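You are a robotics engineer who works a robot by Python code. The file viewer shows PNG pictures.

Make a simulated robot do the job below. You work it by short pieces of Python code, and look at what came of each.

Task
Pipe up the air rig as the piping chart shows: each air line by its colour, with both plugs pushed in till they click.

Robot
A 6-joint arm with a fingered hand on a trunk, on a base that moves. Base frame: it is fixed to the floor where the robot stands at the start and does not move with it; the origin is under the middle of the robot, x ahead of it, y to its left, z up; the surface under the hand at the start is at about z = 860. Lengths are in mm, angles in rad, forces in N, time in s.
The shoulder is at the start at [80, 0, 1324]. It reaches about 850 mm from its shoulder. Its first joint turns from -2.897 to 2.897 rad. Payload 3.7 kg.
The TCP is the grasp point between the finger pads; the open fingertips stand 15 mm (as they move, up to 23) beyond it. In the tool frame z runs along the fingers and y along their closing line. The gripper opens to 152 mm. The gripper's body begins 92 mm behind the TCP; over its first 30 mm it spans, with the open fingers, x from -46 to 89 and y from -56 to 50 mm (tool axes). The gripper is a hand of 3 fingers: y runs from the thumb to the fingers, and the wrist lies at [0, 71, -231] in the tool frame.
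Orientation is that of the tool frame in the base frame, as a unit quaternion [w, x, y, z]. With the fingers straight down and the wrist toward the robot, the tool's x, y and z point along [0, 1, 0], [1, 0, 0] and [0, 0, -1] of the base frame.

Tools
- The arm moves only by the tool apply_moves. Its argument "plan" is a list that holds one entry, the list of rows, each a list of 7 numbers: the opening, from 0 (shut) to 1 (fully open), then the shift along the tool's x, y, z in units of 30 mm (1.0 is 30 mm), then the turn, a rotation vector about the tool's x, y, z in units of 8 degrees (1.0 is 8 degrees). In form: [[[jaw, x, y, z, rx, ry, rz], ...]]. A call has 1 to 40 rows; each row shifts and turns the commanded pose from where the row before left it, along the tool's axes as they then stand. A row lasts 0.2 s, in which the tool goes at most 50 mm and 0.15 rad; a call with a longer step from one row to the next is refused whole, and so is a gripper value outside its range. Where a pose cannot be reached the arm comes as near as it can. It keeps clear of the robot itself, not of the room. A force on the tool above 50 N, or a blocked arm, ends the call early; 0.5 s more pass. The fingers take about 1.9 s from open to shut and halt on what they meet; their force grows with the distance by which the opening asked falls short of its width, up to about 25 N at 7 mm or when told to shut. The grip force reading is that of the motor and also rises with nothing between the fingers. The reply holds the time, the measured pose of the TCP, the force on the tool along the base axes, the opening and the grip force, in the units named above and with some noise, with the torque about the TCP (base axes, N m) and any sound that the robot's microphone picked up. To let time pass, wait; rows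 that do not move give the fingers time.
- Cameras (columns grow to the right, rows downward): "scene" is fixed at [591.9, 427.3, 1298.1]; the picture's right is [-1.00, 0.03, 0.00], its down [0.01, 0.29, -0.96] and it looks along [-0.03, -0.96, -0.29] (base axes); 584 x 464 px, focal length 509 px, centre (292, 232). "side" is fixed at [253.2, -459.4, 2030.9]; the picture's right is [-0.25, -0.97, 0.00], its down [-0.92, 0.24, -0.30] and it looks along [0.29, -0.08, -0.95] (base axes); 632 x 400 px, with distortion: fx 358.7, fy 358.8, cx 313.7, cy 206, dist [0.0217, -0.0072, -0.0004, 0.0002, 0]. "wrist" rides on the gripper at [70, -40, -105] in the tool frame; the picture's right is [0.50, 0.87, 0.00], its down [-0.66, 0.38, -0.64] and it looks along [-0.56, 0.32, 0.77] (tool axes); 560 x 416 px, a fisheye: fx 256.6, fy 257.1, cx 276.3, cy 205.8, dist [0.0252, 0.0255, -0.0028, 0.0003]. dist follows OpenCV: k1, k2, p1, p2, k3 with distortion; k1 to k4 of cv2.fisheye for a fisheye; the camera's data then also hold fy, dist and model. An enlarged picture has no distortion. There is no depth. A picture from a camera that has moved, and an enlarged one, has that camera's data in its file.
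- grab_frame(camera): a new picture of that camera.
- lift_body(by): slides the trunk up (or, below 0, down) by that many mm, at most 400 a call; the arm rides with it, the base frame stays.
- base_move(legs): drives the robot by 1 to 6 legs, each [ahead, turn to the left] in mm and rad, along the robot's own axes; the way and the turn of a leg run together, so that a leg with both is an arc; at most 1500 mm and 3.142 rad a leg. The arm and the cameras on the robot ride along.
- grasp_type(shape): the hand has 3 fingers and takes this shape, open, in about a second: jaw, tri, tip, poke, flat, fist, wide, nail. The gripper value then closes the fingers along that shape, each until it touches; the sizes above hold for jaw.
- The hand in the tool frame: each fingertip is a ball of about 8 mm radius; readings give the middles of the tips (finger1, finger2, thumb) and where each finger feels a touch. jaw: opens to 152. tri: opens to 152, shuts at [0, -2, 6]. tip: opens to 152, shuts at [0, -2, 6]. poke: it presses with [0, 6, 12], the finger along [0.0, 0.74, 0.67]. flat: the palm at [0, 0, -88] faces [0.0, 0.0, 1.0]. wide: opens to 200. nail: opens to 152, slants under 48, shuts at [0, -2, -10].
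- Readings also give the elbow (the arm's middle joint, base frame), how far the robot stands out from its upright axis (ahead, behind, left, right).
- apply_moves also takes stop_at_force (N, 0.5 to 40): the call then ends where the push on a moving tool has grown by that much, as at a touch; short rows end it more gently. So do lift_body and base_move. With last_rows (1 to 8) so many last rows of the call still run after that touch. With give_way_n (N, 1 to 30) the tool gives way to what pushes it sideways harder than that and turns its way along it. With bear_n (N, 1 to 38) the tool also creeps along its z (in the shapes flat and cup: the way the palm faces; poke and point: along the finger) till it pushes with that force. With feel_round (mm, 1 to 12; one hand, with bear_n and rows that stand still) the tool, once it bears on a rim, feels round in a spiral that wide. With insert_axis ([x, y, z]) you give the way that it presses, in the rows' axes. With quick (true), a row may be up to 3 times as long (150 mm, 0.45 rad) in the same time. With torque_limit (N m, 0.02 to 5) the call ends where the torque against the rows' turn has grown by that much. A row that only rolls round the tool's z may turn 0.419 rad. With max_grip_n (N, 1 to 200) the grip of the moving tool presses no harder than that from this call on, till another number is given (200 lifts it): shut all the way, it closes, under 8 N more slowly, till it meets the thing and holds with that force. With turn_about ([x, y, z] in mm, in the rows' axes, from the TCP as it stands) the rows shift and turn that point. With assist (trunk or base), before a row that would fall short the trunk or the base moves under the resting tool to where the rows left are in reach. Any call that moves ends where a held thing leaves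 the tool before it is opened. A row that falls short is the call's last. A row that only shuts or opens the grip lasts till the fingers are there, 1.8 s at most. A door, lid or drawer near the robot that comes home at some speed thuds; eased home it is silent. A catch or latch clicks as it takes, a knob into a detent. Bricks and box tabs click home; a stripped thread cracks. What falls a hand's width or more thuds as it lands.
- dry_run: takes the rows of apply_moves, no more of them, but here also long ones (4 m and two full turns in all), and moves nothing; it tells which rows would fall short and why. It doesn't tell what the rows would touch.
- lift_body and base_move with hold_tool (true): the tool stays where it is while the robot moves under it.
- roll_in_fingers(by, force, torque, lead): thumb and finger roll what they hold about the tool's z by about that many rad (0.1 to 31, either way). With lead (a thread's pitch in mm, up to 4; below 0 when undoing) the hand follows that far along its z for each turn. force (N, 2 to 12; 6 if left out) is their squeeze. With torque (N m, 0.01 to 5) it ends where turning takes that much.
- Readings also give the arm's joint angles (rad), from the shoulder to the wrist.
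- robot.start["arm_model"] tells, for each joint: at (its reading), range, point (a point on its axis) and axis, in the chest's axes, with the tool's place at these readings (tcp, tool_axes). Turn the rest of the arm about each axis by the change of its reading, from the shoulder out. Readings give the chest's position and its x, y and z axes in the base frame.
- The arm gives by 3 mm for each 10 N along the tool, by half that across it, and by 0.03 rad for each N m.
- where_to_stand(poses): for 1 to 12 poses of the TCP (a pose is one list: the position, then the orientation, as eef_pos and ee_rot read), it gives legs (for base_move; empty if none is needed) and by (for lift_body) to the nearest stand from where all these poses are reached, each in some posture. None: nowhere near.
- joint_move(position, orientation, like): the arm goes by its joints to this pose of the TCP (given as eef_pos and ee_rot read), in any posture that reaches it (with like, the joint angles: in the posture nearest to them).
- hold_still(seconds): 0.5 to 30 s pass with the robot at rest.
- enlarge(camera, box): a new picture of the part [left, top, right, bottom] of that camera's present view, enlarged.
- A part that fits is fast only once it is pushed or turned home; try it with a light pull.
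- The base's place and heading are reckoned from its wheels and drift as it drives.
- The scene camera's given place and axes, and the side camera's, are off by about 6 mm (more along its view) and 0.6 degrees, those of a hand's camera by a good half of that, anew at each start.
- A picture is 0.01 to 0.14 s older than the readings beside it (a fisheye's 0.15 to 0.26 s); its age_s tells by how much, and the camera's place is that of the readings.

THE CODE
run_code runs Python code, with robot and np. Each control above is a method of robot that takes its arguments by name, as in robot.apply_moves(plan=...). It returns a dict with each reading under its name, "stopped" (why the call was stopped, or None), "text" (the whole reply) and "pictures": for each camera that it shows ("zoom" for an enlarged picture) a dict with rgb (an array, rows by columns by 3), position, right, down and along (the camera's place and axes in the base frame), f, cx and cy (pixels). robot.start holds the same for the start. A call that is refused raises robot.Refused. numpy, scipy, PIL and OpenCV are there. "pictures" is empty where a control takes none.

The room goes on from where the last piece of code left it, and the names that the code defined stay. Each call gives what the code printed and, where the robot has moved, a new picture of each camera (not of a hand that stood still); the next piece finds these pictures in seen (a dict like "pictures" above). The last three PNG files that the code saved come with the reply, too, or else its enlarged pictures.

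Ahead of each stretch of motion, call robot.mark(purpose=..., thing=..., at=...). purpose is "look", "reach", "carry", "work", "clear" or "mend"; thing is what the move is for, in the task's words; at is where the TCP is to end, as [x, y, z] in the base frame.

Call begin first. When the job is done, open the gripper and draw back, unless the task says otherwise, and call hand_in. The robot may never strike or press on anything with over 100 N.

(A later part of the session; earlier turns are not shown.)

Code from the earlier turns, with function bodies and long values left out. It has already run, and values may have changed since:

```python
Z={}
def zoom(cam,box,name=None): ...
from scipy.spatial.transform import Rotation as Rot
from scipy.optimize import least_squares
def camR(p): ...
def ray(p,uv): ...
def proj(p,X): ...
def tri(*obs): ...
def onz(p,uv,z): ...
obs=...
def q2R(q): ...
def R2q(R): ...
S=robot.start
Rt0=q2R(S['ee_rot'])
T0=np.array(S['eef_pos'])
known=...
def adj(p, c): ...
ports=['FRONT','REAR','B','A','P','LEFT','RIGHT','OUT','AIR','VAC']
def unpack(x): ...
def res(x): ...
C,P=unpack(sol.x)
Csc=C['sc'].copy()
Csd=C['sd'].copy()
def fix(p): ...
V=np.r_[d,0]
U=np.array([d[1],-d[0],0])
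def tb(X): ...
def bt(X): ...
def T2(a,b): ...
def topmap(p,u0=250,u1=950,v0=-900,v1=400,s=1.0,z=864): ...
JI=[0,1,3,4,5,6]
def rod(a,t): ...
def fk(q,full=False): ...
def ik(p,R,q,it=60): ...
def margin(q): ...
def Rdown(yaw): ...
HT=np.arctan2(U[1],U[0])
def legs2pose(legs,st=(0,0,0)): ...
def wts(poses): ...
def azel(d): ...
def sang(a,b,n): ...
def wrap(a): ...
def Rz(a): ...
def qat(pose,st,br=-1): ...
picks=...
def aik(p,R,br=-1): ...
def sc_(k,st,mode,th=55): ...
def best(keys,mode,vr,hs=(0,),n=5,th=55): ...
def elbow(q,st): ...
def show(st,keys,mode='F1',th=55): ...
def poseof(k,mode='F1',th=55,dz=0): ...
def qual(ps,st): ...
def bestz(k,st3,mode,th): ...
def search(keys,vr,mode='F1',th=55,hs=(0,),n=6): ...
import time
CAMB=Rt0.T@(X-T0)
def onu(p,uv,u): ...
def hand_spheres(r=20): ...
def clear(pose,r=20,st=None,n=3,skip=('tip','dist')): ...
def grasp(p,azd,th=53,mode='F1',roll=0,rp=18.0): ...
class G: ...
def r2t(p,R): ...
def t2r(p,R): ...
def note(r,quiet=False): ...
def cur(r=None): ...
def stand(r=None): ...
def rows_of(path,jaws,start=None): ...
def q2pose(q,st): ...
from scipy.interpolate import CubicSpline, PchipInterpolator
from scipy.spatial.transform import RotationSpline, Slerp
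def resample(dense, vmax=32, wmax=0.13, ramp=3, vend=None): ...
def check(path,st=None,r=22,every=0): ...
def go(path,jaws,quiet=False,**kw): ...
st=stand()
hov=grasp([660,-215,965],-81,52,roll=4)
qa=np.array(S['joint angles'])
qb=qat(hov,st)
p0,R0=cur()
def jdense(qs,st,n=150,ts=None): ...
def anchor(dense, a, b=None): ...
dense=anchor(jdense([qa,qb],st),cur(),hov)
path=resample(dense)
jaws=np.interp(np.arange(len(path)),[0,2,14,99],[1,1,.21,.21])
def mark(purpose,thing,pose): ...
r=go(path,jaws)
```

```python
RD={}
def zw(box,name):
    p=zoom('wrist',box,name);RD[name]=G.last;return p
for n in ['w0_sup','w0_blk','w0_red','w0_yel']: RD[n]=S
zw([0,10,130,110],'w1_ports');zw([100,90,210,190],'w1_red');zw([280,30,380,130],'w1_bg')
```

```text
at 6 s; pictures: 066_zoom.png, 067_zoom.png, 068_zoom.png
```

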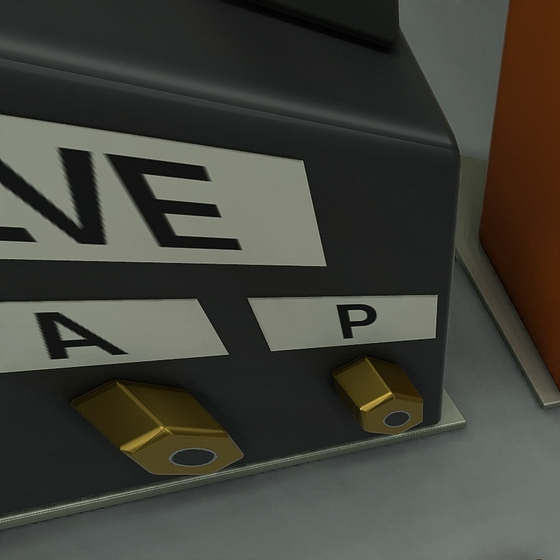

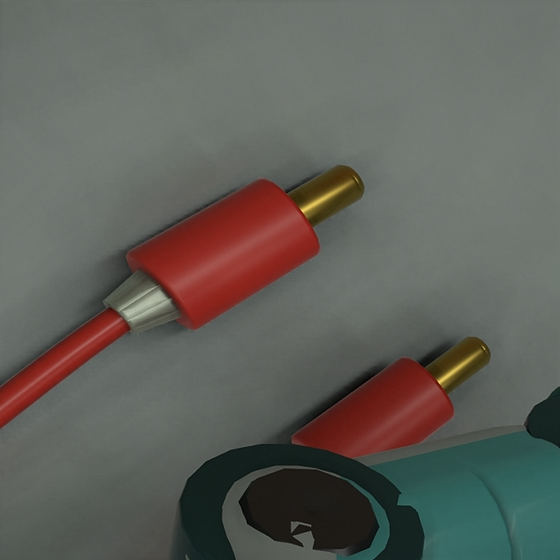

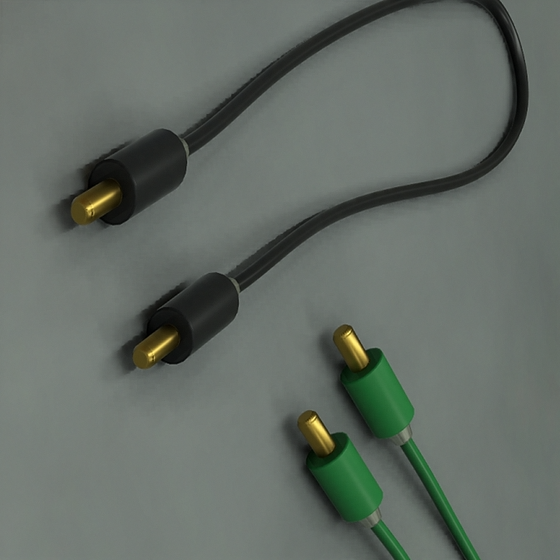

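```python
zw([290,280,360,350],'w1_yel');zoom('side',[230,185,335,255],'sd_hand1');zoom('scene',[265,190,375,300],'sc_hand1')
```

```text
at 6 s; pictures: 069_zoom.png, 070_zoom.png, 071_zoom.png
```

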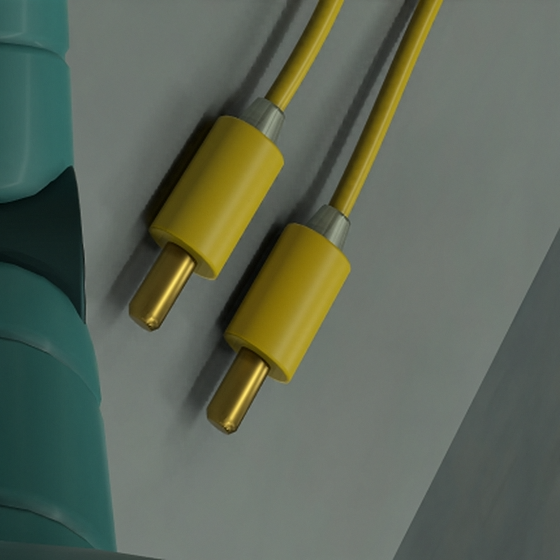

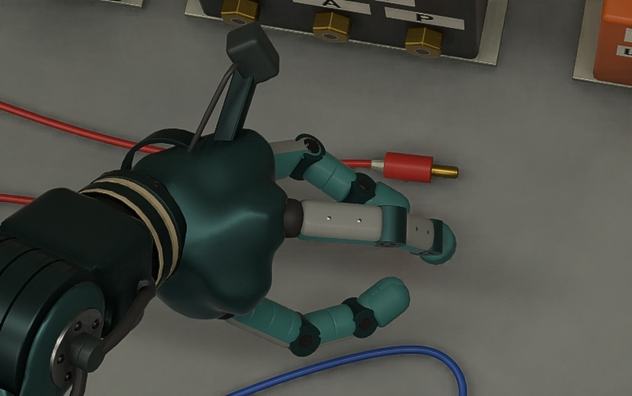

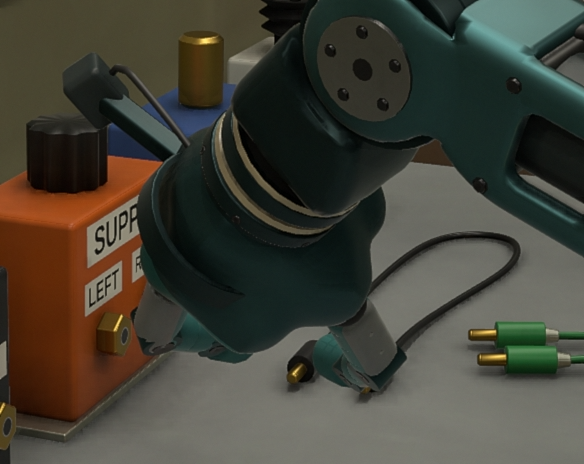

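```python
obs['A'].append(('w1_ports',(193,457.5)));obs['P'].append(('w1_ports',(397,419)))
obs['red1tip'].append(('w1_red',(353,178)));obs['red2tip'].append(('w1_red',(482,346)))
obs['blk1tip'].append(('w1_bg',(80,213)));obs['blk2tip'].append(('w1_bg',(141,358)))
obs['gr1tip'].append(('w1_bg',(342,333)));obs['gr2tip'].append(('w1_bg',(307,419)))
obs['yel1tip'].append(('w1_yel',(144,319)));obs['yel2tip'].append(('w1_yel',(220,424)))
obs['yel1fer'].append(('w1_yel',(272,107)))
obs['red2tip'].append(('sd_red2',(0,0)));obs['red2tip'].pop()
obs['red1fer']=[('w1_red',(117,319)),('sd_valve',(198,322)),('sd_hand1',(371,164))]
obs['red1tip'].append(('sd_hand1',(459,173)));obs['A'].append(('sd_hand1',(330,35)));obs['P'].append(('sd_hand1',(422,51)))
CAM0=np.array([70,-40,-105.])
def toolR(p):
    # tool rotation implied by a wrist picture's own axes
    return camR(p)@MC.T
MC=Rt0.T@camR(S['pictures']['wrist']);print(MC.round(3).tolist(),Rt0.T@(S['pictures']['wrist']['position']-T0))
def wadj(p,m,view=np.zeros(6),drift=None):
    R=toolR(p);q=adj(p,np.r_[R@m[:3]+view[:3],R@m[3:]+view[3:]])
    if drift is not None:
        dR,dt=drift;q['position']=dR@q['position']+dt
        for a in ('right','down','along'): q[a]=dR@q[a]
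    return q
STAND_OF={'w0':0,'w1':0}
def drift_of(d,c): # d: dx,dy,dyaw about point c
    R=Rz(d[2]);return R,np.array([d[0],d[1],0])+c-R@c
STC={0:np.zeros(3)}
def BA(verbose=True):
    global Csc,Csd,MNT,P,DR,VW
    names=list(obs);views=sorted({n.split('_')[0] for k in names for n,_ in obs[k] if n[0]=='w'});sts=sorted(set(STAND_OF[v] for v in views)-{0})
    for k in names:
        if k not in P: P[k]=tri(*[(Z[n],uv) for n,uv in obs[k]])[0]
    nv=len(views);o1=18+6*nv;o2=o1+3*len(sts)
    def un(x): return x[:6],x[6:12],x[12:18],{v:x[18+6*i:24+6*i] for i,v in enumerate(views)},{s:x[o1+3*i:o1+3*i+3] for i,s in enumerate(sts)},{k:x[o2+3*i:o2+3*i+3] for i,k in enumerate(names)}
    used={n for k in names for n,_ in obs[k]}|{n for k in known for n,_ in known[k][1]}
    def cams(a,b,m,vw,dr):
        o={}
        for n in used:
            v=n.split('_')[0]
            o[n]=adj(Z[n],a) if v=='sc' else adj(Z[n],b) if v=='sd' else wadj(Z[n],m,vw[v],drift_of(dr[STAND_OF[v]],STC[STAND_OF[v]]) if STAND_OF[v] else None)
        return o
    def res(x):
        a,b,m,vw,dr,Pp=un(x);r=[a[:3]/5,a[3:]/.008,b[:3]/5,b[3:]/.008,m[:3]/3,m[3:]/.005]
        for v in vw.values(): r+=[v[:3]/.4,v[3:]/.0015]
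        for d in dr.values(): r.append(d/np.array([20,20,.03]))
        c=cams(a,b,m,vw,dr)
        for k in names:
            for n,uv in obs[k]: r.append((proj(c[n],Pp[k])[0]-uv)/(1.2 if k in ports else 2.5))
        for k,(X,o) in known.items():
            for n,uv in o: r.append((proj(c[n],X)[0]-uv)/5)
        zs=np.array([Pp[k][2] for k in ports]);r.append((zs-zs.mean())/0.3)
        us=np.array([Pp[k][:2] for k in ports]);us=us-us.mean(0);r.append((us@U[:2]-np.polyval(np.polyfit(us@V[:2],us@U[:2],1),us@V[:2]))/0.3)
        zs=np.array([Pp[k][2] for k in names if k.endswith('tip') or k.endswith('fer')]);r.append((zs-zs.mean())/0.5)
        r.append([(zs.mean()-867.5)/3])
        return np.concatenate(r)
    x0=np.r_[Csc,Csd,MNT,np.zeros(6*nv),np.zeros(3*len(sts)),np.concatenate([P[k] for k in names])]
    sol=least_squares(res,x0,x_scale='jac',loss='soft_l1',max_nfev=25)
    Csc,Csd,MNT,VW,DR,Pn=un(sol.x);P.update(Pn);c=cams(Csc,Csd,MNT,VW,DR)
    print('cost',round(sol.cost,1),len(sol.fun))
    for n,v in (('sc',Csc),('sd',Csd),('mount',MNT)): print(n,v[:3],np.degrees(v[3:]).round(2).tolist())
    for s,d in DR.items(): print('drift',s,d[:2],round(np.degrees(d[2]),2))
    if verbose:
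        for k in names: print(k,tb(P[k]),[(n,)+tuple((proj(c[n],P[k])[0]-uv).round(1).tolist()) for n,uv in obs[k] if n[0]=='w'])
MNT=np.zeros(6);t0=time.time();BA();print(time.time()-t0)
pc,Rc=np.array(G.last['eef_pos']),q2R(G.last['ee_rot'])
def onplane(p,uv,ang,off):
    o,d=ray(p,uv);o=Rc.T@(o-pc);d=Rc.T@d;e=np.array([np.cos(ang),np.sin(ang),0]);n=np.array([-e[1],e[0],0]);X=o+d*(off-o@n)/(d@n);return np.array([X@e,X[2]])
w=wadj(seen['wrist'],MNT)
print('thumb hubs',[onplane(w,uv,np.radians(270),11) for uv in [(148,191),(229,173)]],'f1',[onplane(w,uv,np.radians(30),-11) for uv in [(413,194),(353,160)]])
print('f2',[onplane(fix(Z['sd_hand1']),uv,np.radians(150),o) for uv,o in [((305,345),-11),((365,322),-10),((393,293),0),((407,283),0)]])
print('elbow',elbow(np.array(G.last['joint angles']),stand()),tb(G.last['elbow']))
```

```text
[[0.501, -0.662, -0.557], [0.866, 0.384, 0.321], [0.002, -0.643, 0.766]] [  71.3  -41.2 -105.1]
cost 17.7 225
sc [-0.   0.2 -0.5] [-0.72, 0.26, 0.11]
sd [-1.4  0.7 -3.2] [0.23, 0.34, -0.32]
mount [-0.4 -1.  -1.2] [0.13, 0.1, -0.18]
FRONT [796.1 202.9 905.1] []
REAR [795.8  23.4 904.9] []
B [795.7 -91.7 905. ] [('w0_red', -0.1, 0.1)]
A [ 795.5 -146.8  905.1] [('w1_ports', 0.1, -0.0)]
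P [ 795.3 -202.3  905. ] [('w1_ports', -0.6, 0.4)]
LEFT [ 795.3 -337.3  905. ] [('w0_sup', -0.3, -0.3)]
RIGHT [ 795.1 -397.2  905. ] [('w0_sup', -0.3, 0.2)]
OUT [ 794.7 -526.9  904.9] [('w0_blk', 0.4, 0.2)]
AIR [ 794.6 -586.9  905. ] [('w0_blk', 0.1, 0.5)]
VAC [ 794.5 -726.7  905. ] [('w0_blk', -0.1, -0.3)]
blue1tip [468.8  23.5 867.5] []
blue2tip [435.7   0.6 867.5] []
yel1tip [ 433.5 -229.5  867.5] [('w1_yel', -0.0, 0.4)]
yel2tip [ 393.8 -230.1  867.4] [('w1_yel', 0.5, 0.4)]
blk1tip [ 724.8 -404.4  867.6] [('w0_blk', -0.9, -1.5), ('w1_bg', -1.1, -0.1)]
blk2tip [ 684.8 -406.   867.5] [('w0_blk', -0.1, -1.3), ('w1_bg', 0.0, 0.3)]
gr1tip [ 653.9 -510.7  867.5] [('w0_blk', 0.5, -1.2), ('w1_bg', 0.5, -1.1)]
gr2tip [ 638.6 -473.9  867.5] [('w0_blk', 0.3, -1.1), ('w1_bg', -0.3, -1.5)]
red1tip [ 736.6 -233.4  867.5] [('w0_red', -1.3, 0.9), ('w1_red', 0.1, 0.1)]
red2tip [ 696.3 -235.9  867.5] [('w0_red', -1.6, 1.3), ('w1_red', -0.9, 0.2)]
yel1fer [ 434.9 -281.1  867.3] [('w0_yel', 1.5, -0.7), ('w1_yel', 2.3, -0.8)]
supplate_fl [ 807.6 -290.4  862.9] [('w0_sup', -0.1, 1.7)]
supplate_fr [ 808.3 -444.5  861.3] [('w0_sup', -0.9, 2.3)]
red1fer [ 733.1 -181.   867.4] [('w1_red', 0.3, 0.2)]
11.683358430862427
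thumb hubs [array([ 53.7, -48.2]), array([ 30.2, -20.6])] f1 [array([ 53.2, -48.8]), array([ 40.3, -17.9])]
f2 [array([ 57.1, -45. ]), array([ 41.2, -12.7]), array([26.8,  5.8]), array([20.2, 12.5])]
elbow [ 311.2  -16.  1082.6] [ 311.4  -16.7 1081.3]
at 6 s; pictures: none, as the robot has not moved
```

```python
def hand_spheres(r=20):
    Sx=[];nm=[]
    for n,a in (('f1',30),('f2',150),('th',270)):
        e=np.array([np.cos(np.radians(a)),np.sin(np.radians(a)),0]);ez=np.array([0,0,1.])
        b=np.array([37,-92.]);d=np.array([r+15*(84-r)/60,-16.]);k=np.array([min(r*.6+41,r*.2+51),-47.]);t=np.array([r,6.])
        for (rr,zz),R_,s in [(t,8,'tip'),((t+d)/2,9.5,'dist'),(d,10.5,'dj'),((d+k)/2,10,'mid'),(k,12,'kn'),((k+b)/2,12,'prox'),(b,13,'base'),((37,-108),20,'lobe')]:
            Sx.append(np.r_[e*rr+ez*zz,R_]);nm.append(n+s)
    for n,s in dict(palm=(0,0,-122,40),neck=(0,10,-155,42),flange=(0,35,-188,43),wrist=(0,71,-231,52),cam=tuple(CAMB)+(17,),brk=(56,-32,-114,11)).items(): Sx.append(np.array(s,float));nm.append(n)
    return np.array(Sx),nm
PV={k:tb(P[k])[1] for k in ports}
legs=[[0,np.radians(-30.7)],[134,np.radians(-14)]]
x,y,h=legs2pose(legs);print(tb([x,y,0]),np.degrees(h-HT))
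r=note(robot.base_move(legs=[[float(a),float(b)] for a,b in legs],hold_tool=True));print(r['text']);print(stand())
```

```text
[130.2 -30.1   0. ] -19.997496616211333
t 14.1 stop None tcp [ 659.4 -216.   974.9] F [0.4 0.8 0.4] w 32.1 gf 0.1 q [-18.  17. 112. -17. -84. 119.]
t: 14.1
eef_pos: [508.8, -471.8, 974.9]
ee_rot: [0.395, 0.7, -0.563, 0.193]
force: [0.7, 0.6, 0.4]
wrist_torque: [-0.04, 0.03, -0.01]
grip_width: 32.1
grip_force: 0.1
shape: jaw
fingertips: [[21.3, 12.3, 6.6], [-21.0, 12.2, 6.1], [0.5, -24.3, 5.7]]
joint angles: [-0.321, 0.29, 0.0, 1.948, -0.29, -1.464, 2.075]
elbow: [278.3, -196.2, 1005.9]
trunk travel left (down, up): [-684.0, 156.0]
robot x, y, heading: [104.0, -78.6, -0.781]
stands out: [609.0, 268.0, 304.0, 304.0]
chest position: [103.8, -80.3, 1325.0]
chest axes: [[0.7081, -0.7061, -0.0003], [0.7061, 0.7081, 0.0], [0.0002, -0.0002, 1.0]]
(np.float64(127.8591670884062), np.float64(-29.573017963322986), np.float64(-20.216467424703474), np.float64(1325.0))
at 14 s; pictures: scene, wrist, side
```

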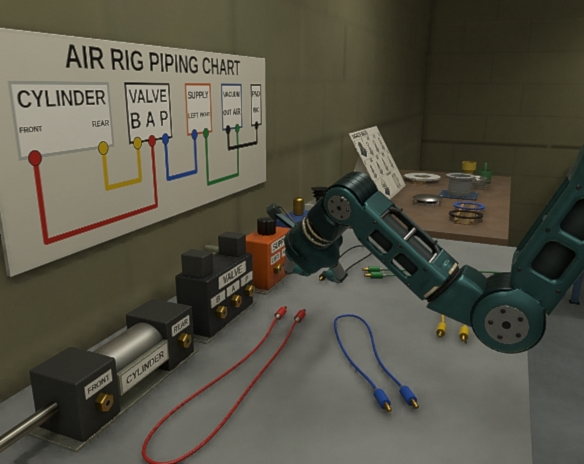

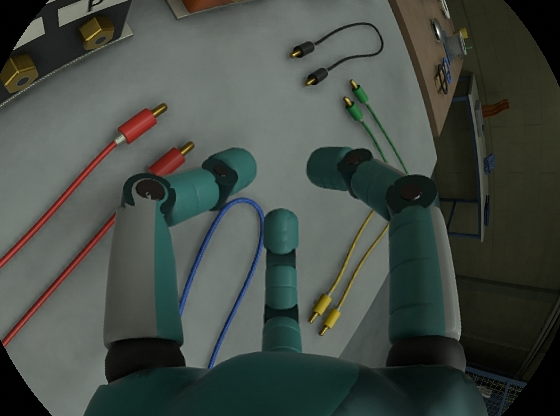

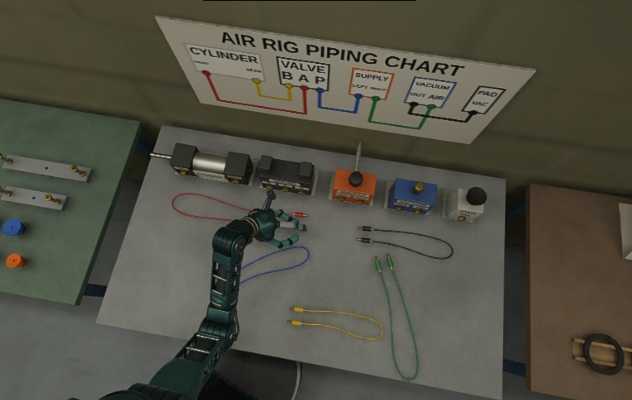

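```python
zw([0,10,130,110],'w2_ports');zw([100,90,210,190],'w2_red');zw([280,30,380,130],'w2_bg')
for n in ['w2_ports','w2_red','w2_bg']:
    p=wadj(Z[n],MNT)
    for k in {'w2_ports':['A','P'],'w2_red':['red1tip','red2tip','red1fer'],'w2_bg':['blk1tip','blk2tip','gr1tip','gr2tip']}[n]: print(n,k,proj(p,P[k])[0])
```

```text
w2_ports A [183.4 446.3]
w2_ports P [391.3 410. ]
w2_red red1tip [346.5 163.8]
w2_red red2tip [475.9 334.3]
w2_red red1fer [108.1 304.5]
w2_bg blk1tip [ 75.8 200.2]
w2_bg blk2tip [138.2 347.1]
w2_bg gr1tip [340.1 322.3]
w2_bg gr2tip [304.2 408. ]
at 14 s; pictures: 074_zoom.png, 075_zoom.png, 076_zoom.png
```

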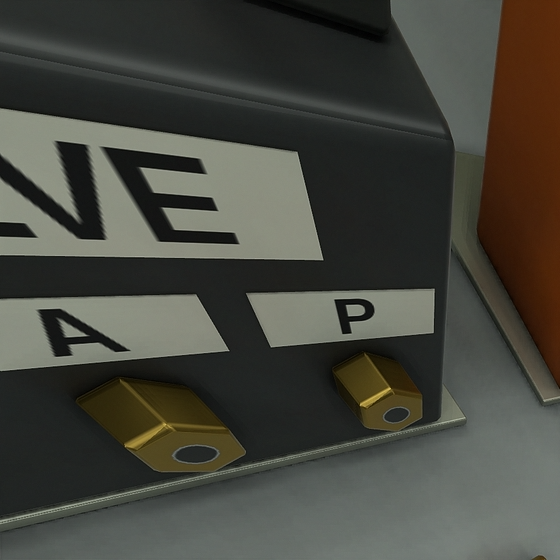

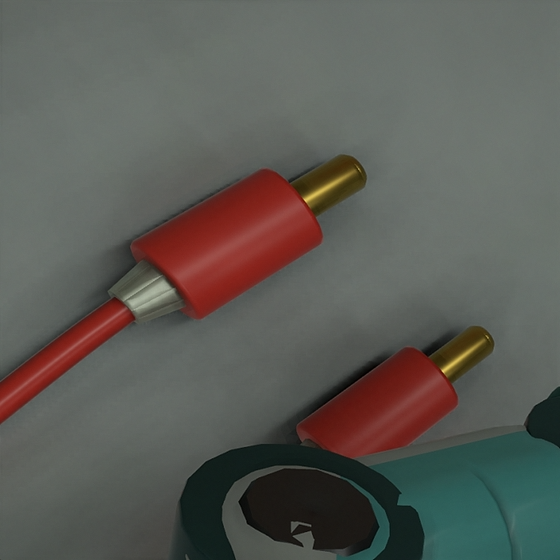

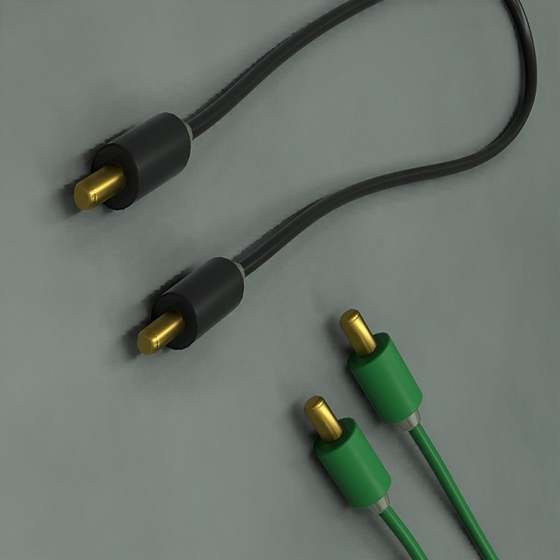

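```python
for n in ['w2_ports','w2_red','w2_bg']: print(Z[n]['position'])
print(seen['wrist']['position'])
DOBS=[('w2_ports','A',(196,454)),('w2_ports','P',(396.5,415)),('w2_red','red1tip',(356,167)),('w2_red','red2tip',(485,336)),('w2_red','red1fer',(122,307)),
('w2_bg','blk1tip',(84,198)),('w2_bg','blk2tip',(146,344)),('w2_bg','gr1tip',(349,318)),('w2_bg','gr2tip',(313,404))]
def fitdrift(D,c):
    views=sorted({n.split('_')[0] for n,_,_ in D})
    def res(x):
        r=[x[:3]/np.array([20,20,.03])];vw={v:x[3+6*i:9+6*i] for i,v in enumerate(views)}
        for v in vw.values(): r+=[v[:3]/.6,v[3:]/.002]
        for n,k,uv in D: r.append((proj(wadj(Z[n],MNT,vw[n.split('_')[0]],drift_of(x[:3],c)),P[k])[0]-uv)/(1.5 if k in ports else 3))
        return np.concatenate(r)
    s=least_squares(res,np.zeros(3+6*len(views)),x_scale='jac');print('drift',s.x[:2],np.degrees(s.x[2]).round(2),'cost',round(s.cost,1),'views',[(s.x[3+6*i:6+6*i].round(1).tolist(),np.degrees(s.x[6+6*i:9+6*i]).round(2).tolist()) for i in range(len(views))])
    G.dR,G.dt=drift_of(s.x[:3],c)
STC[1]=np.array([104,-80,0.]);fitdrift(DOBS,STC[1]);print(cur()[0],stand())
tip=tb(P['red1tip']);fer=tb(P['red1fer']);f=(tip-fer);print(np.linalg.norm(f));f/=np.linalg.norm(f);azr=np.degrees(np.arctan2(f[1],f[0]));print(azr)
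pin=tip-f*36;pin[2]=868.5;print(pin)
for th,yaw,roll in [(52,5,4),(52,8,2),(50,5,3),(50,8,0),(50,3,4),(48,0,3),(48,5,0)]:
    print(th,yaw,roll,clear(grasp(pin,azr+yaw,th,roll=roll),r=23,n=3))
```

```text
[ 584.6 -432.  1076.3]
[ 584.6 -432.  1076.3]
[ 584.6 -432.  1076.3]
[ 584.6 -432.  1076.3]
drift [4.4 3.1] -0.38 cost 4.3 views [([0.0, 0.0, -0.2], [0.15, -0.11, -0.0])]
[ 660.9 -214.8  974.9] (np.float64(130.57888015960626), np.float64(-24.85443879434901), np.float64(-20.594644534131756), np.float64(1325.0))
52.49689940922416
-86.22413951947642
[ 734.2 -197.5  868.5]
52 5 4 [(1.2, 'table', 'f2dj'), (8.9, 'valve', 'cam'), (11.6, 'hexA', 'thkn')]
52 8 2 [(2.4, 'table', 'f2dj'), (6.8, 'valve', 'cam'), (11.0, 'sol1', 'cam')]
50 5 3 [(2.6, 'table', 'f2dj'), (8.1, 'valve', 'cam'), (11.1, 'hexA', 'thkn')]
50 8 0 [(3.4, 'valve', 'cam'), (4.4, 'table', 'thdj'), (7.7, 'sol1', 'cam')]
50 3 4 [(2.1, 'table', 'f2dj'), (9.0, 'valve', 'cam'), (9.4, 'hexA', 'thkn')]
48 0 3 [(3.5, 'table', 'f2dj'), (6.0, 'hexA', 'thkn'), (7.5, 'valve', 'cam')]
48 5 0 [(3.4, 'valve', 'cam'), (5.2, 'table', 'thdj'), (9.0, 'sol1', 'cam')]
at 14 s; pictures: none, as the robot has not moved
```

```python
def cdense(poses,n=120,ts=None):
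    ps=np.array([p for p,_ in poses]);Rs=Rot.from_matrix([R for _,R in poses])
    if ts is None:
        d=[max(np.linalg.norm(ps[i+1]-ps[i])/32,(Rs[i].inv()*Rs[i+1]).magnitude()/.13,1e-3)**.7 for i in range(len(ps)-1)];ts=np.r_[0,np.cumsum(d)]
    s=np.linspace(ts[0],ts[-1],n)
    if len(ps)==2: return list(zip(ps[0]+np.outer((s-ts[0])/(ts[-1]-ts[0]),ps[1]-ps[0]),Slerp(ts,Rs)(s).as_matrix()))
    rv=(Rs[0].inv()*Rs).as_rotvec()
    if np.linalg.norm(rv,axis=1).max()<2.6: RR=(Rs[0]*Rot.from_rotvec(PchipInterpolator(ts,rv)(s))).as_matrix()
    else: RR=RotationSpline(ts,Rs)(s).as_matrix()
    return list(zip(PchipInterpolator(ts,ps)(s),RR))
def shift(ps,d): return (ps[0]+np.array(d,float),ps[1])
pin=tip-f*37;pin[2]=868.0
GP=grasp(pin,azr+5,50,roll=3)
path=resample(cdense([cur(),shift(GP,[-14,0,45]),shift(GP,[0,0,22])]),vmax=22,ramp=2);check(path,every=1,r=23)
jaws=[.1875]*len(path)
r=go(path,jaws)
zw([200,100,360,260],'w3_red')
print(proj(wadj(Z['w3_red'],MNT,drift=(G.dR,G.dt)),[P['red1tip'],P['red1fer'],P['red2tip']]),cur()[0]-path[-1][0],r['fingertips'])
```

```text
rows 7 qmin [-20.  17.  82. -18. -83. 120.] qmax [-19.  25. 109. -17. -66. 127.] max dq 5.6 margin 32.4 clear (11.1, 'hexA', 'thkn') 6
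   0 [ 667.2 -212.5  970.6] [-19.  17. 109. -17. -83. 120.] (74.8, 'table', 'elbow')
   1 [ 679.6 -208.   961.7] [-19.  19. 105. -17. -81. 121.] (78.1, 'table', 'elbow')
   2 [ 694.6 -202.9  949.7] [-20.  20. 100. -17. -78. 123.] (63.6, 'hexA', 'thkn')
   3 [ 708.8 -199.1  936.4] [-20.  22.  95. -17. -75. 124.] (44.6, 'hexA', 'thkn')
   4 [ 721.6 -197.8  921.2] [-20.  23.  89. -17. -71. 125.] (26.2, 'hexA', 'thkn')
   5 [ 730.3 -197.8  907.9] [-20.  24.  84. -18. -67. 127.] (14.6, 'hexA', 'thkn')
   6 [ 733.8 -197.8  900.7] [-20.  25.  82. -18. -66. 127.] (11.1, 'hexA', 'thkn')
t 16.0 stop None tcp [ 734.2 -196.3  900.8] F [ 0.3  0.3 -1.6] w 27.9 gf 0.1 q [-20.  25.  83. -18. -66. 127.]
{"joints allow a turn about the tool's z of": [0.524, -2.094]}
[[273.7 209.5]
 [103.4 378.3]
 [355.6 352.3]] [0.4 1.4 0.1] [[18.5, 10.5, 5.7], [-18.7, 11.3, 5.5], [-0.5, -22.4, 6.3]]
at 16 s; pictures: scene, wrist, side, 078_zoom.png
```

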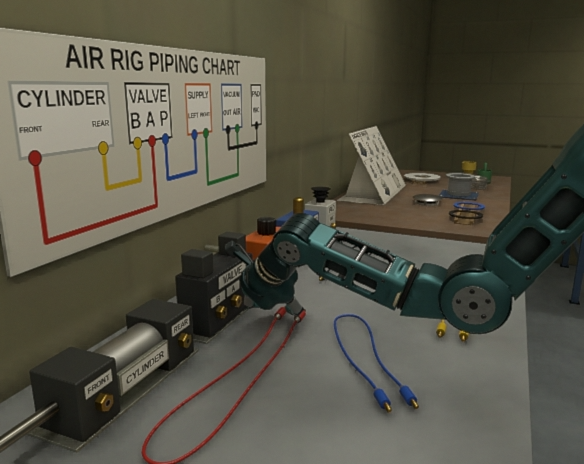

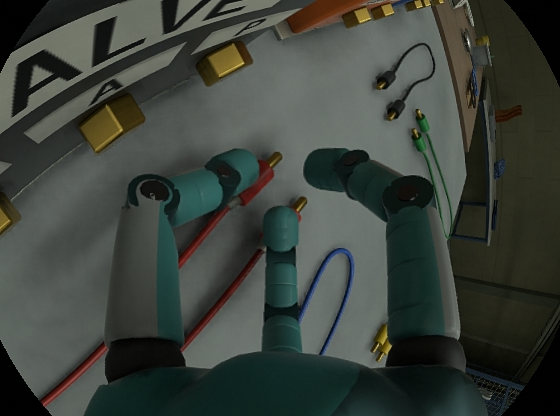

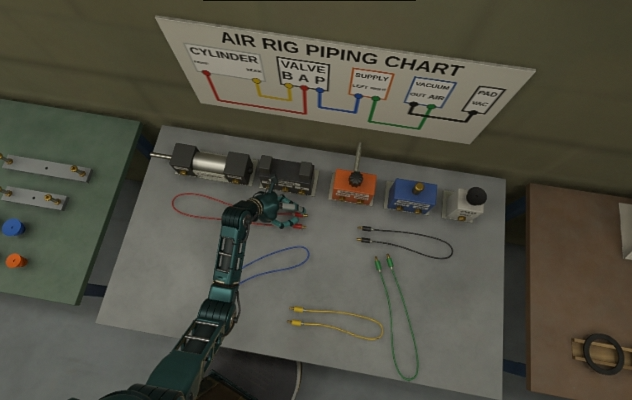

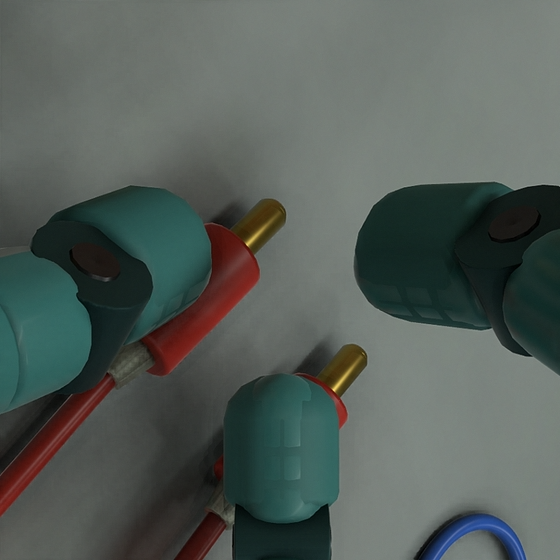

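```python
c=cur()
path=[(c[0]+np.array([0,-1.0,0])*min(1,(i+1)/3)+[0,0,-d],c[1]) for i,d in enumerate([5,10,14,17,19,20.5,21.5])]
r=go(path,.1875,stop_at_force=3);print(r['text'])
def tips(r=None):
    r=r or G.last;p,R=cur(r);return np.array(r['fingertips'])@R.T+p
print(tips(),pin)
zw([200,100,360,260],'w4_red')
```

```text
t 18.2 stop stopped in row 7: the force on the tool changed by as much as was asked; the commanded pose now lies on the row's line, as far along as the tool got tcp [ 732.4 -197.7  881.8] F [-0.   1.2  0.6] w 28.3 gf 0.2 q [-20.  24.  79. -19. -62. 129.]
{'touch': [None, [-26.6, 9.8, 10.9], None], "joints allow a turn about the tool's z of": [0.524, -1.92], 'stopped in row 7': "the force on the tool changed by as much as was asked; the commanded pose now lies on the row's line, as far along as the tool got"}
t: 18.2
eef_pos: [581.0, -485.7, 881.8]
ee_rot: [0.384, 0.708, -0.563, 0.183]
force: [0.5, 1.1, 0.6]
wrist_torque: [-0.01, 0.02, 0.0]
grip_width: 28.3
grip_force: 0.2
shape: jaw
fingertips: [[18.5, 10.5, 5.7], [-18.7, 11.3, 5.5], [-0.5, -22.4, 6.3]]
touch: [-, [-26.6, 9.8, 10.9], -]
joint angles: [-0.353, 0.422, 0.0, 1.382, -0.326, -1.084, 2.243]
elbow: [318.5, -207.6, 1027.4]
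joints allow a turn about the tool's z of: [0.524, -1.92]
trunk travel left (down, up): [-684.0, 156.0]
robot x, y, heading: [104.0, -78.6, -0.781]
stands out: [675.0, 268.0, 304.0, 304.0]
chest position: [103.4, -80.0, 1325.0]
chest axes: [[0.7084, -0.7058, 0.0001], [0.7058, 0.7084, 0.0], [-0.0001, 0.0001, 1.0]]
stopped in row 7: the force on the tool changed by as much as was asked; the commanded pose now lies on the row's line, as far along as the tool got
[[ 734.6 -215.5  894.5]
 [ 713.7 -198.1  869.2]
 [ 751.6 -192.1  869.9]] [ 734.1 -196.5  868. ]
at 18 s; pictures: scene, wrist, side, 081_zoom.png
```

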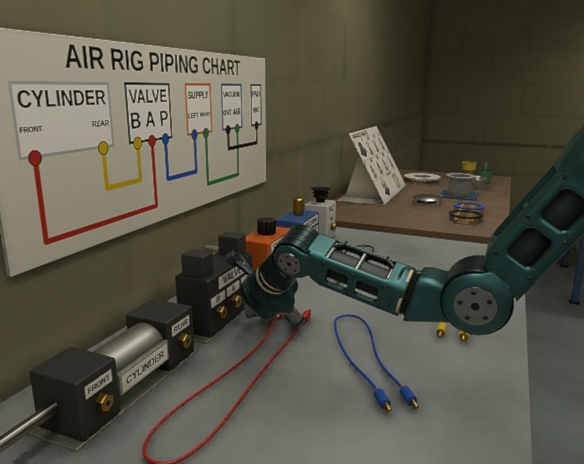

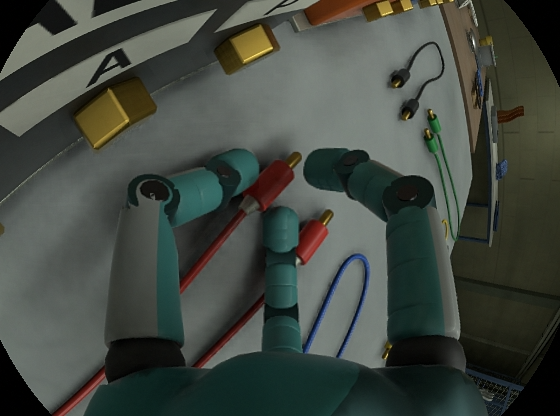

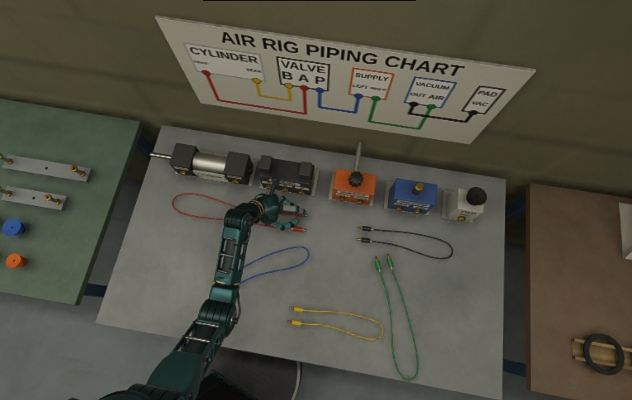

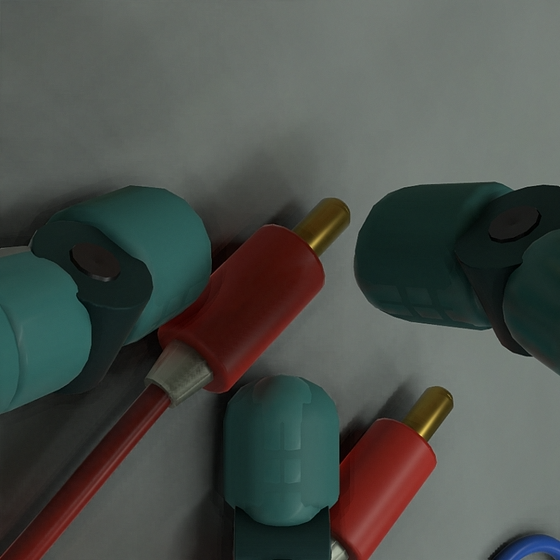

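```python
c=cur()
path=[shift(c,[0.8,0,-1.0]),shift(c,[0.8,0,-1.3]),shift(c,[0.8,0,-1.3]),shift(c,[0.8,0,-1.3])]
r=go(path,[.186,.092,.092,.092]);print(r['text']);print(tips())
zw([200,100,360,260],'w5_red')
```

```text
t 19.7 stop None tcp [ 735.4 -198.4  880.1] F [-0.7  0.4  0.4] w 15.4 gf 5.8 q [-20.  24.  79. -19. -62. 129.]
{'mean force': [0.34, 0.08, 0.31], 'touch': [None, [-10.8, 3.1, 6.8], [-4.2, -11.2, 6.3]], "joints allow a turn about the tool's z of": [0.524, -1.92]}
t: 19.7
eef_pos: [583.4, -487.6, 880.1]
ee_rot: [0.384, 0.708, -0.563, 0.183]
force: [-0.5, 0.7, 0.4]
mean force: [0.34, 0.08, 0.31]
wrist_torque: [0.02, -0.02, 0.01]
grip_width: 15.4
grip_force: 5.8
shape: jaw
fingertips: [[5.9, 2.7, 2.0], [-13.4, 7.9, 6.5], [-0.4, -14.9, 6.7]]
touch: [-, [-10.8, 3.1, 6.8], [-4.2, -11.2, 6.3]]
joint angles: [-0.353, 0.424, 0.0, 1.372, -0.328, -1.075, 2.246]
elbow: [318.5, -207.6, 1027.4]
joints allow a turn about the tool's z of: [0.524, -1.92]
trunk travel left (down, up): [-684.0, 156.0]
robot x, y, heading: [104.0, -78.7, -0.781]
stands out: [676.0, 268.0, 304.0, 304.0]
chest position: [103.5, -80.1, 1325.0]
chest axes: [[0.7084, -0.7058, 0.0], [0.7058, 0.7084, 0.0], [0.0, 0.0, 1.0]]
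[[ 736.6 -204.   883.8]
 [ 722.6 -200.5  869.4]
 [ 748.5 -196.6  870.5]]
at 20 s; pictures: scene, wrist, side, 084_zoom.png
```

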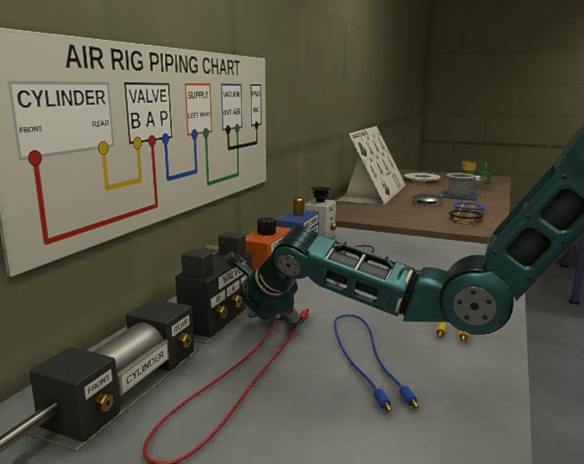

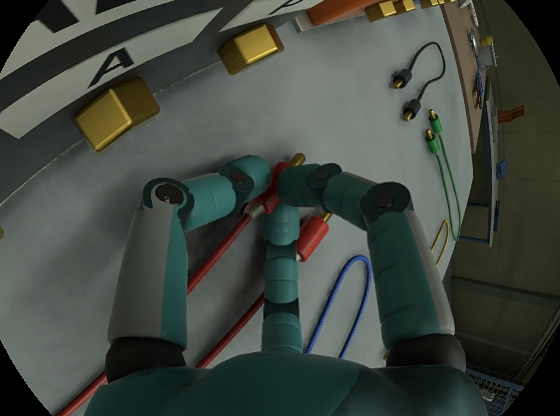

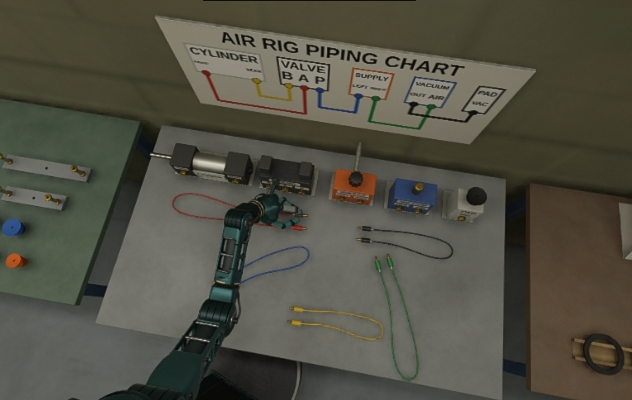

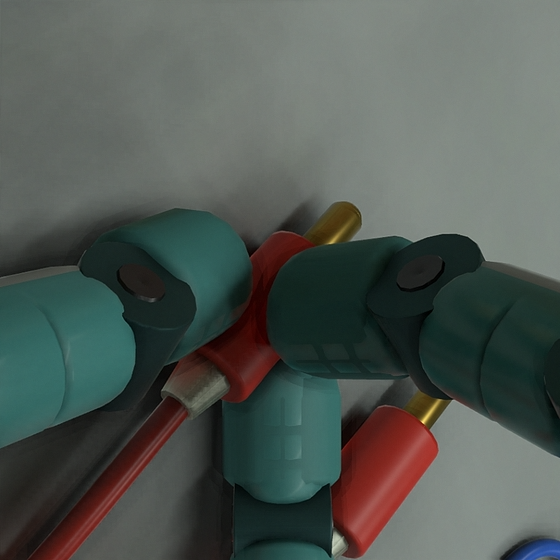

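```python
r=note(robot.apply_moves(plan=[[[0,0,0,0,0,0,0],[0,0,0,0,0,0,0]]]));print(r['fingertips']);print(tips())
zw([200,100,360,260],'w6_red')
```

```text
t 20.7 stop None tcp [ 733.9 -197.8  881.1] F [ 0.  -1.   1.7] w 14.3 gf 19.6 q [-20.  24.  79. -19. -62. 129.]
{'mean force': [0.18, -0.24, 0.71], 'touch': [[0.0, 0.9, 9.4], [-11.8, 2.6, 8.0], [-3.6, -9.7, 6.2]], "joints allow a turn about the tool's z of": [0.524, -1.92]}
[[2.7, 1.9, -0.1], [-13.4, 7.9, 6.5], [-0.9, -14.8, 5.9]]
[[ 733.8 -199.9  883.7]
 [ 721.1 -199.9  870.3]
 [ 746.5 -195.2  871.7]]
at 21 s; pictures: scene, wrist, side, 087_zoom.png
```

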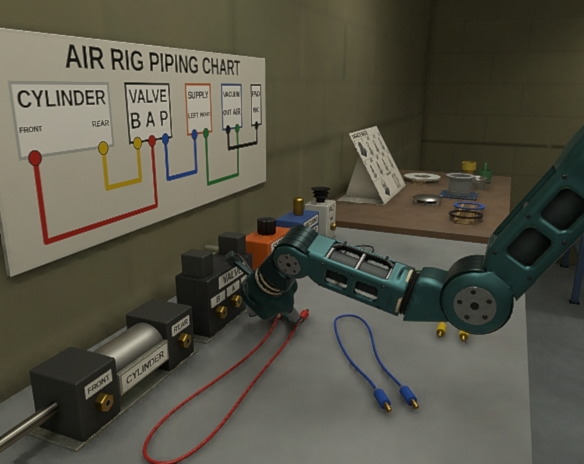

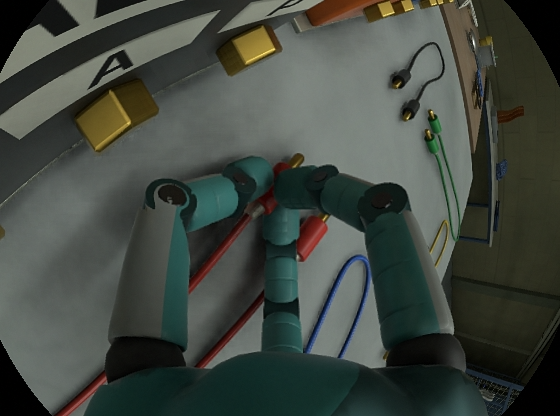

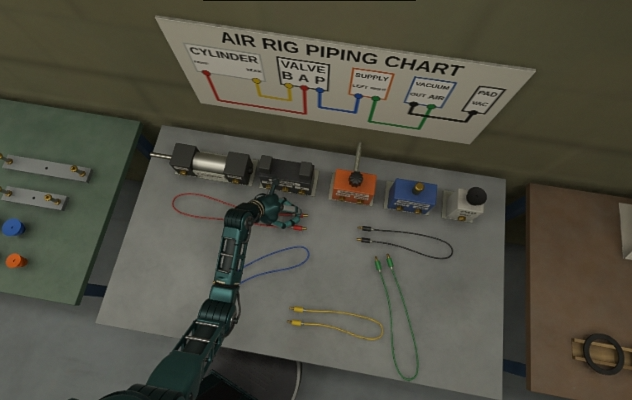

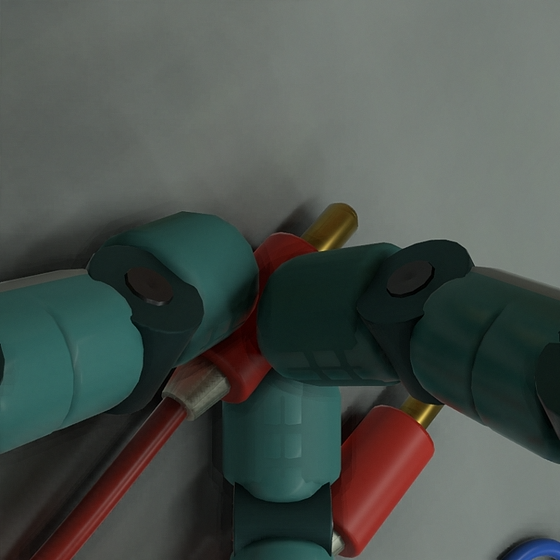

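```python
mark('carry','red air line plug to cylinder FRONT',grasp([750,PV['FRONT'],905],0,50))
c=cur()
path=[shift(c,d) for d in ([0,0,4],[-1,0,11],[-4,1,20],[-9,4,30],[-14,8,38])]
r=go(path,0);print(r['fingertips'],r.get('touch'))
zw([200,100,360,260],'w7_red')
```

```text
t 22.4 stop stopped in row 5: the held thing left the tool; the commanded pose is now the measured one tcp [ 727.4 -195.5  907.7] F [-0.6  0.2 -0.8] w 2.0 gf 0.0 q [-21.  24.  86. -18. -68. 127.]
{"joints allow a turn about the tool's z of": [0.524, -2.269], 'stopped in row 5': 'the held thing left the tool; the commanded pose is now the measured one'}
[[5.9, 4.1, 6.6], [-9.1, 4.5, 6.7], [0.5, -9.1, 5.7]] None
at 22 s; pictures: scene, wrist, side, 090_zoom.png
```

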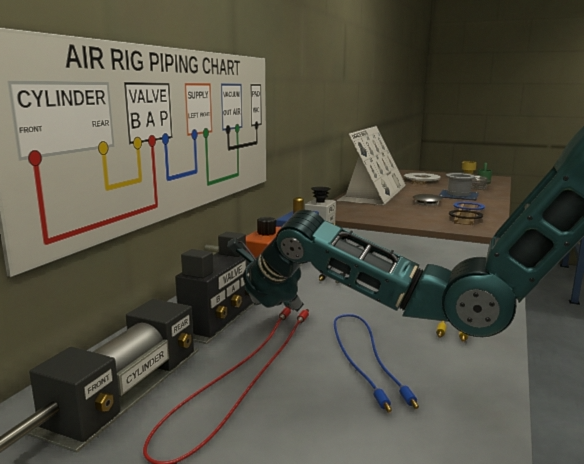

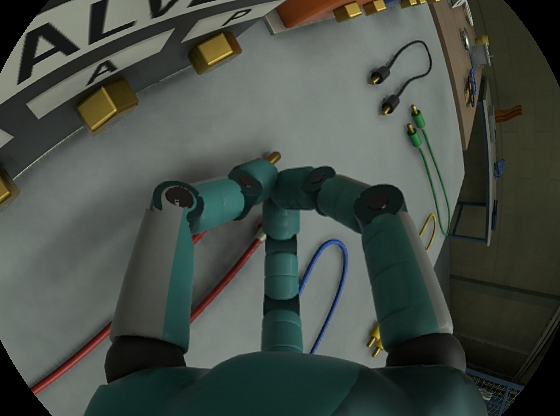

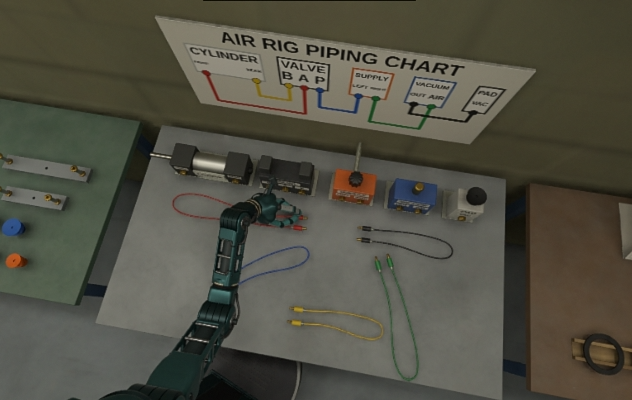

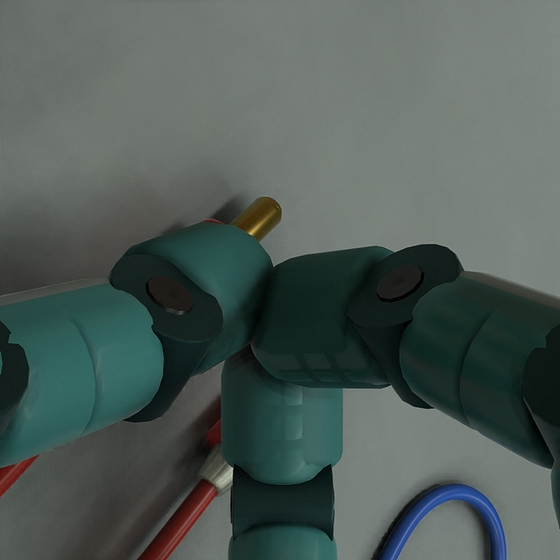

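```python
zoom('side',[255,185,345,245],'sd_r3');zoom('scene',[255,280,335,345],'sc_r3')
w=wadj(Z['w7_red'],MNT,drift=(G.dR,G.dt))
print(tb(onz(w,(269,207),867.5)),tb(onz(w,(211,480),867.5)))
```

```text
[ 727.8 -236.2  867.5] [ 688.9 -189.2  867.5]
at 22 s; pictures: 092_zoom.png, 093_zoom.png
```

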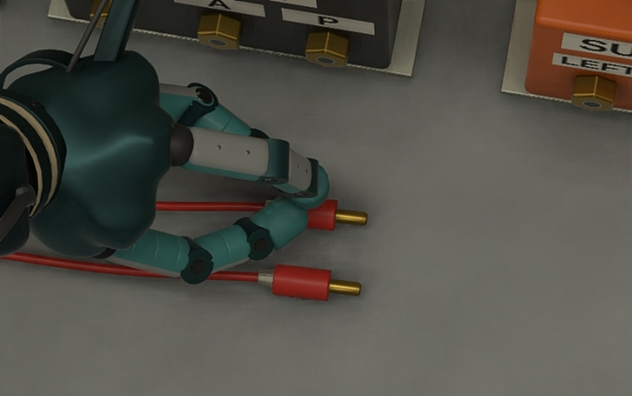

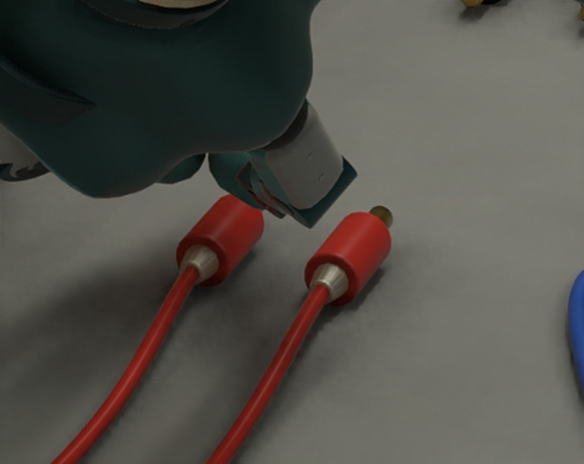

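```python
def F(n,uv,z=867.5): return tb(onz(fix(Z[n]),uv,z))
print('r1 tip',F('sd_r3',(367,218)),'front',F('sd_r3',(336,215.5)),'fer',F('sc_r3',(192,268)))
print('r2 tip',F('sd_r3',(361,289)),'fer',F('sd_r3',(258,279)),F('sc_r3',(322,286)))
print(robot.grab_frame(camera='wrist')['text'])
```

```text
r1 tip [ 727.8 -234.9  867.5] front [ 726.4 -219.2  867.5] fer [ 725.9 -185.8  867.5]
r2 tip [ 690.9 -238.5  867.5] fer [ 687.1 -186.5  867.5] [ 689.5 -189.5  867.5]
taken
at 22 s; pictures: none, as the robot has not moved
```

```python
def plugpose(tip,fer):
    tip=np.array(tip,float);f=tip[:2]-np.array(fer,float)[:2];f=np.r_[f/np.linalg.norm(f),0];return np.r_[tip[:2],867.5],f,np.degrees(np.arctan2(f[1],f[0]))
tip,f,azr=plugpose([727.8,-235.5],[724.8,-183.5]);print(azr)
pin=tip-f*36;pin[2]=869.3
GP=grasp(pin,azr+2,50,roll=0,rp=16);print(clear(shift(GP,[0,0,1.7]),r=20.5))
mark('mend','red air line plug, regrip',GP)
JO=0.165
path=resample(cdense([cur(),shift(GP,[0,0,16])]),vmax=6,ramp=1)
r=go(path,JO,quiet=True)
path=[shift(GP,[0,0,d]) for d in (11.5,7.5,4.5,2.5,1.2,0.2)]
r=go(path,JO,stop_at_force=3);print(tips(),pin)
zw([200,100,360,260],'w8_red')
```

```text
-86.69813432556501
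[(5.1, 'valve', 'cam'), (6.8, 'table', 'thdj'), (13.5, 'sol1', 'cam')]
t 25.4 stop stopped in row 6: the force on the tool changed by as much as was asked; the commanded pose now lies on the row's line, as far along as the tool got tcp [ 725.9 -199.2  881.6] F [ 1.  -0.8  1.8] w 26.7 gf 0.0 q [-21.  26.  76. -21. -66. 132.]
{'touch': [None, None, [-4.9, -23.0, 15.3]], "joints allow a turn about the tool's z of": [0.524, -1.745], 'stopped in row 6': "the force on the tool changed by as much as was asked; the commanded pose now lies on the row's line, as far along as the tool got"}
[[ 727.6 -217.3  893.6]
 [ 707.3 -197.9  869.2]
 [ 744.  -195.8  870.2]] [ 725.7 -199.6  869.3]
at 25 s; pictures: scene, wrist, side, 097_zoom.png
```

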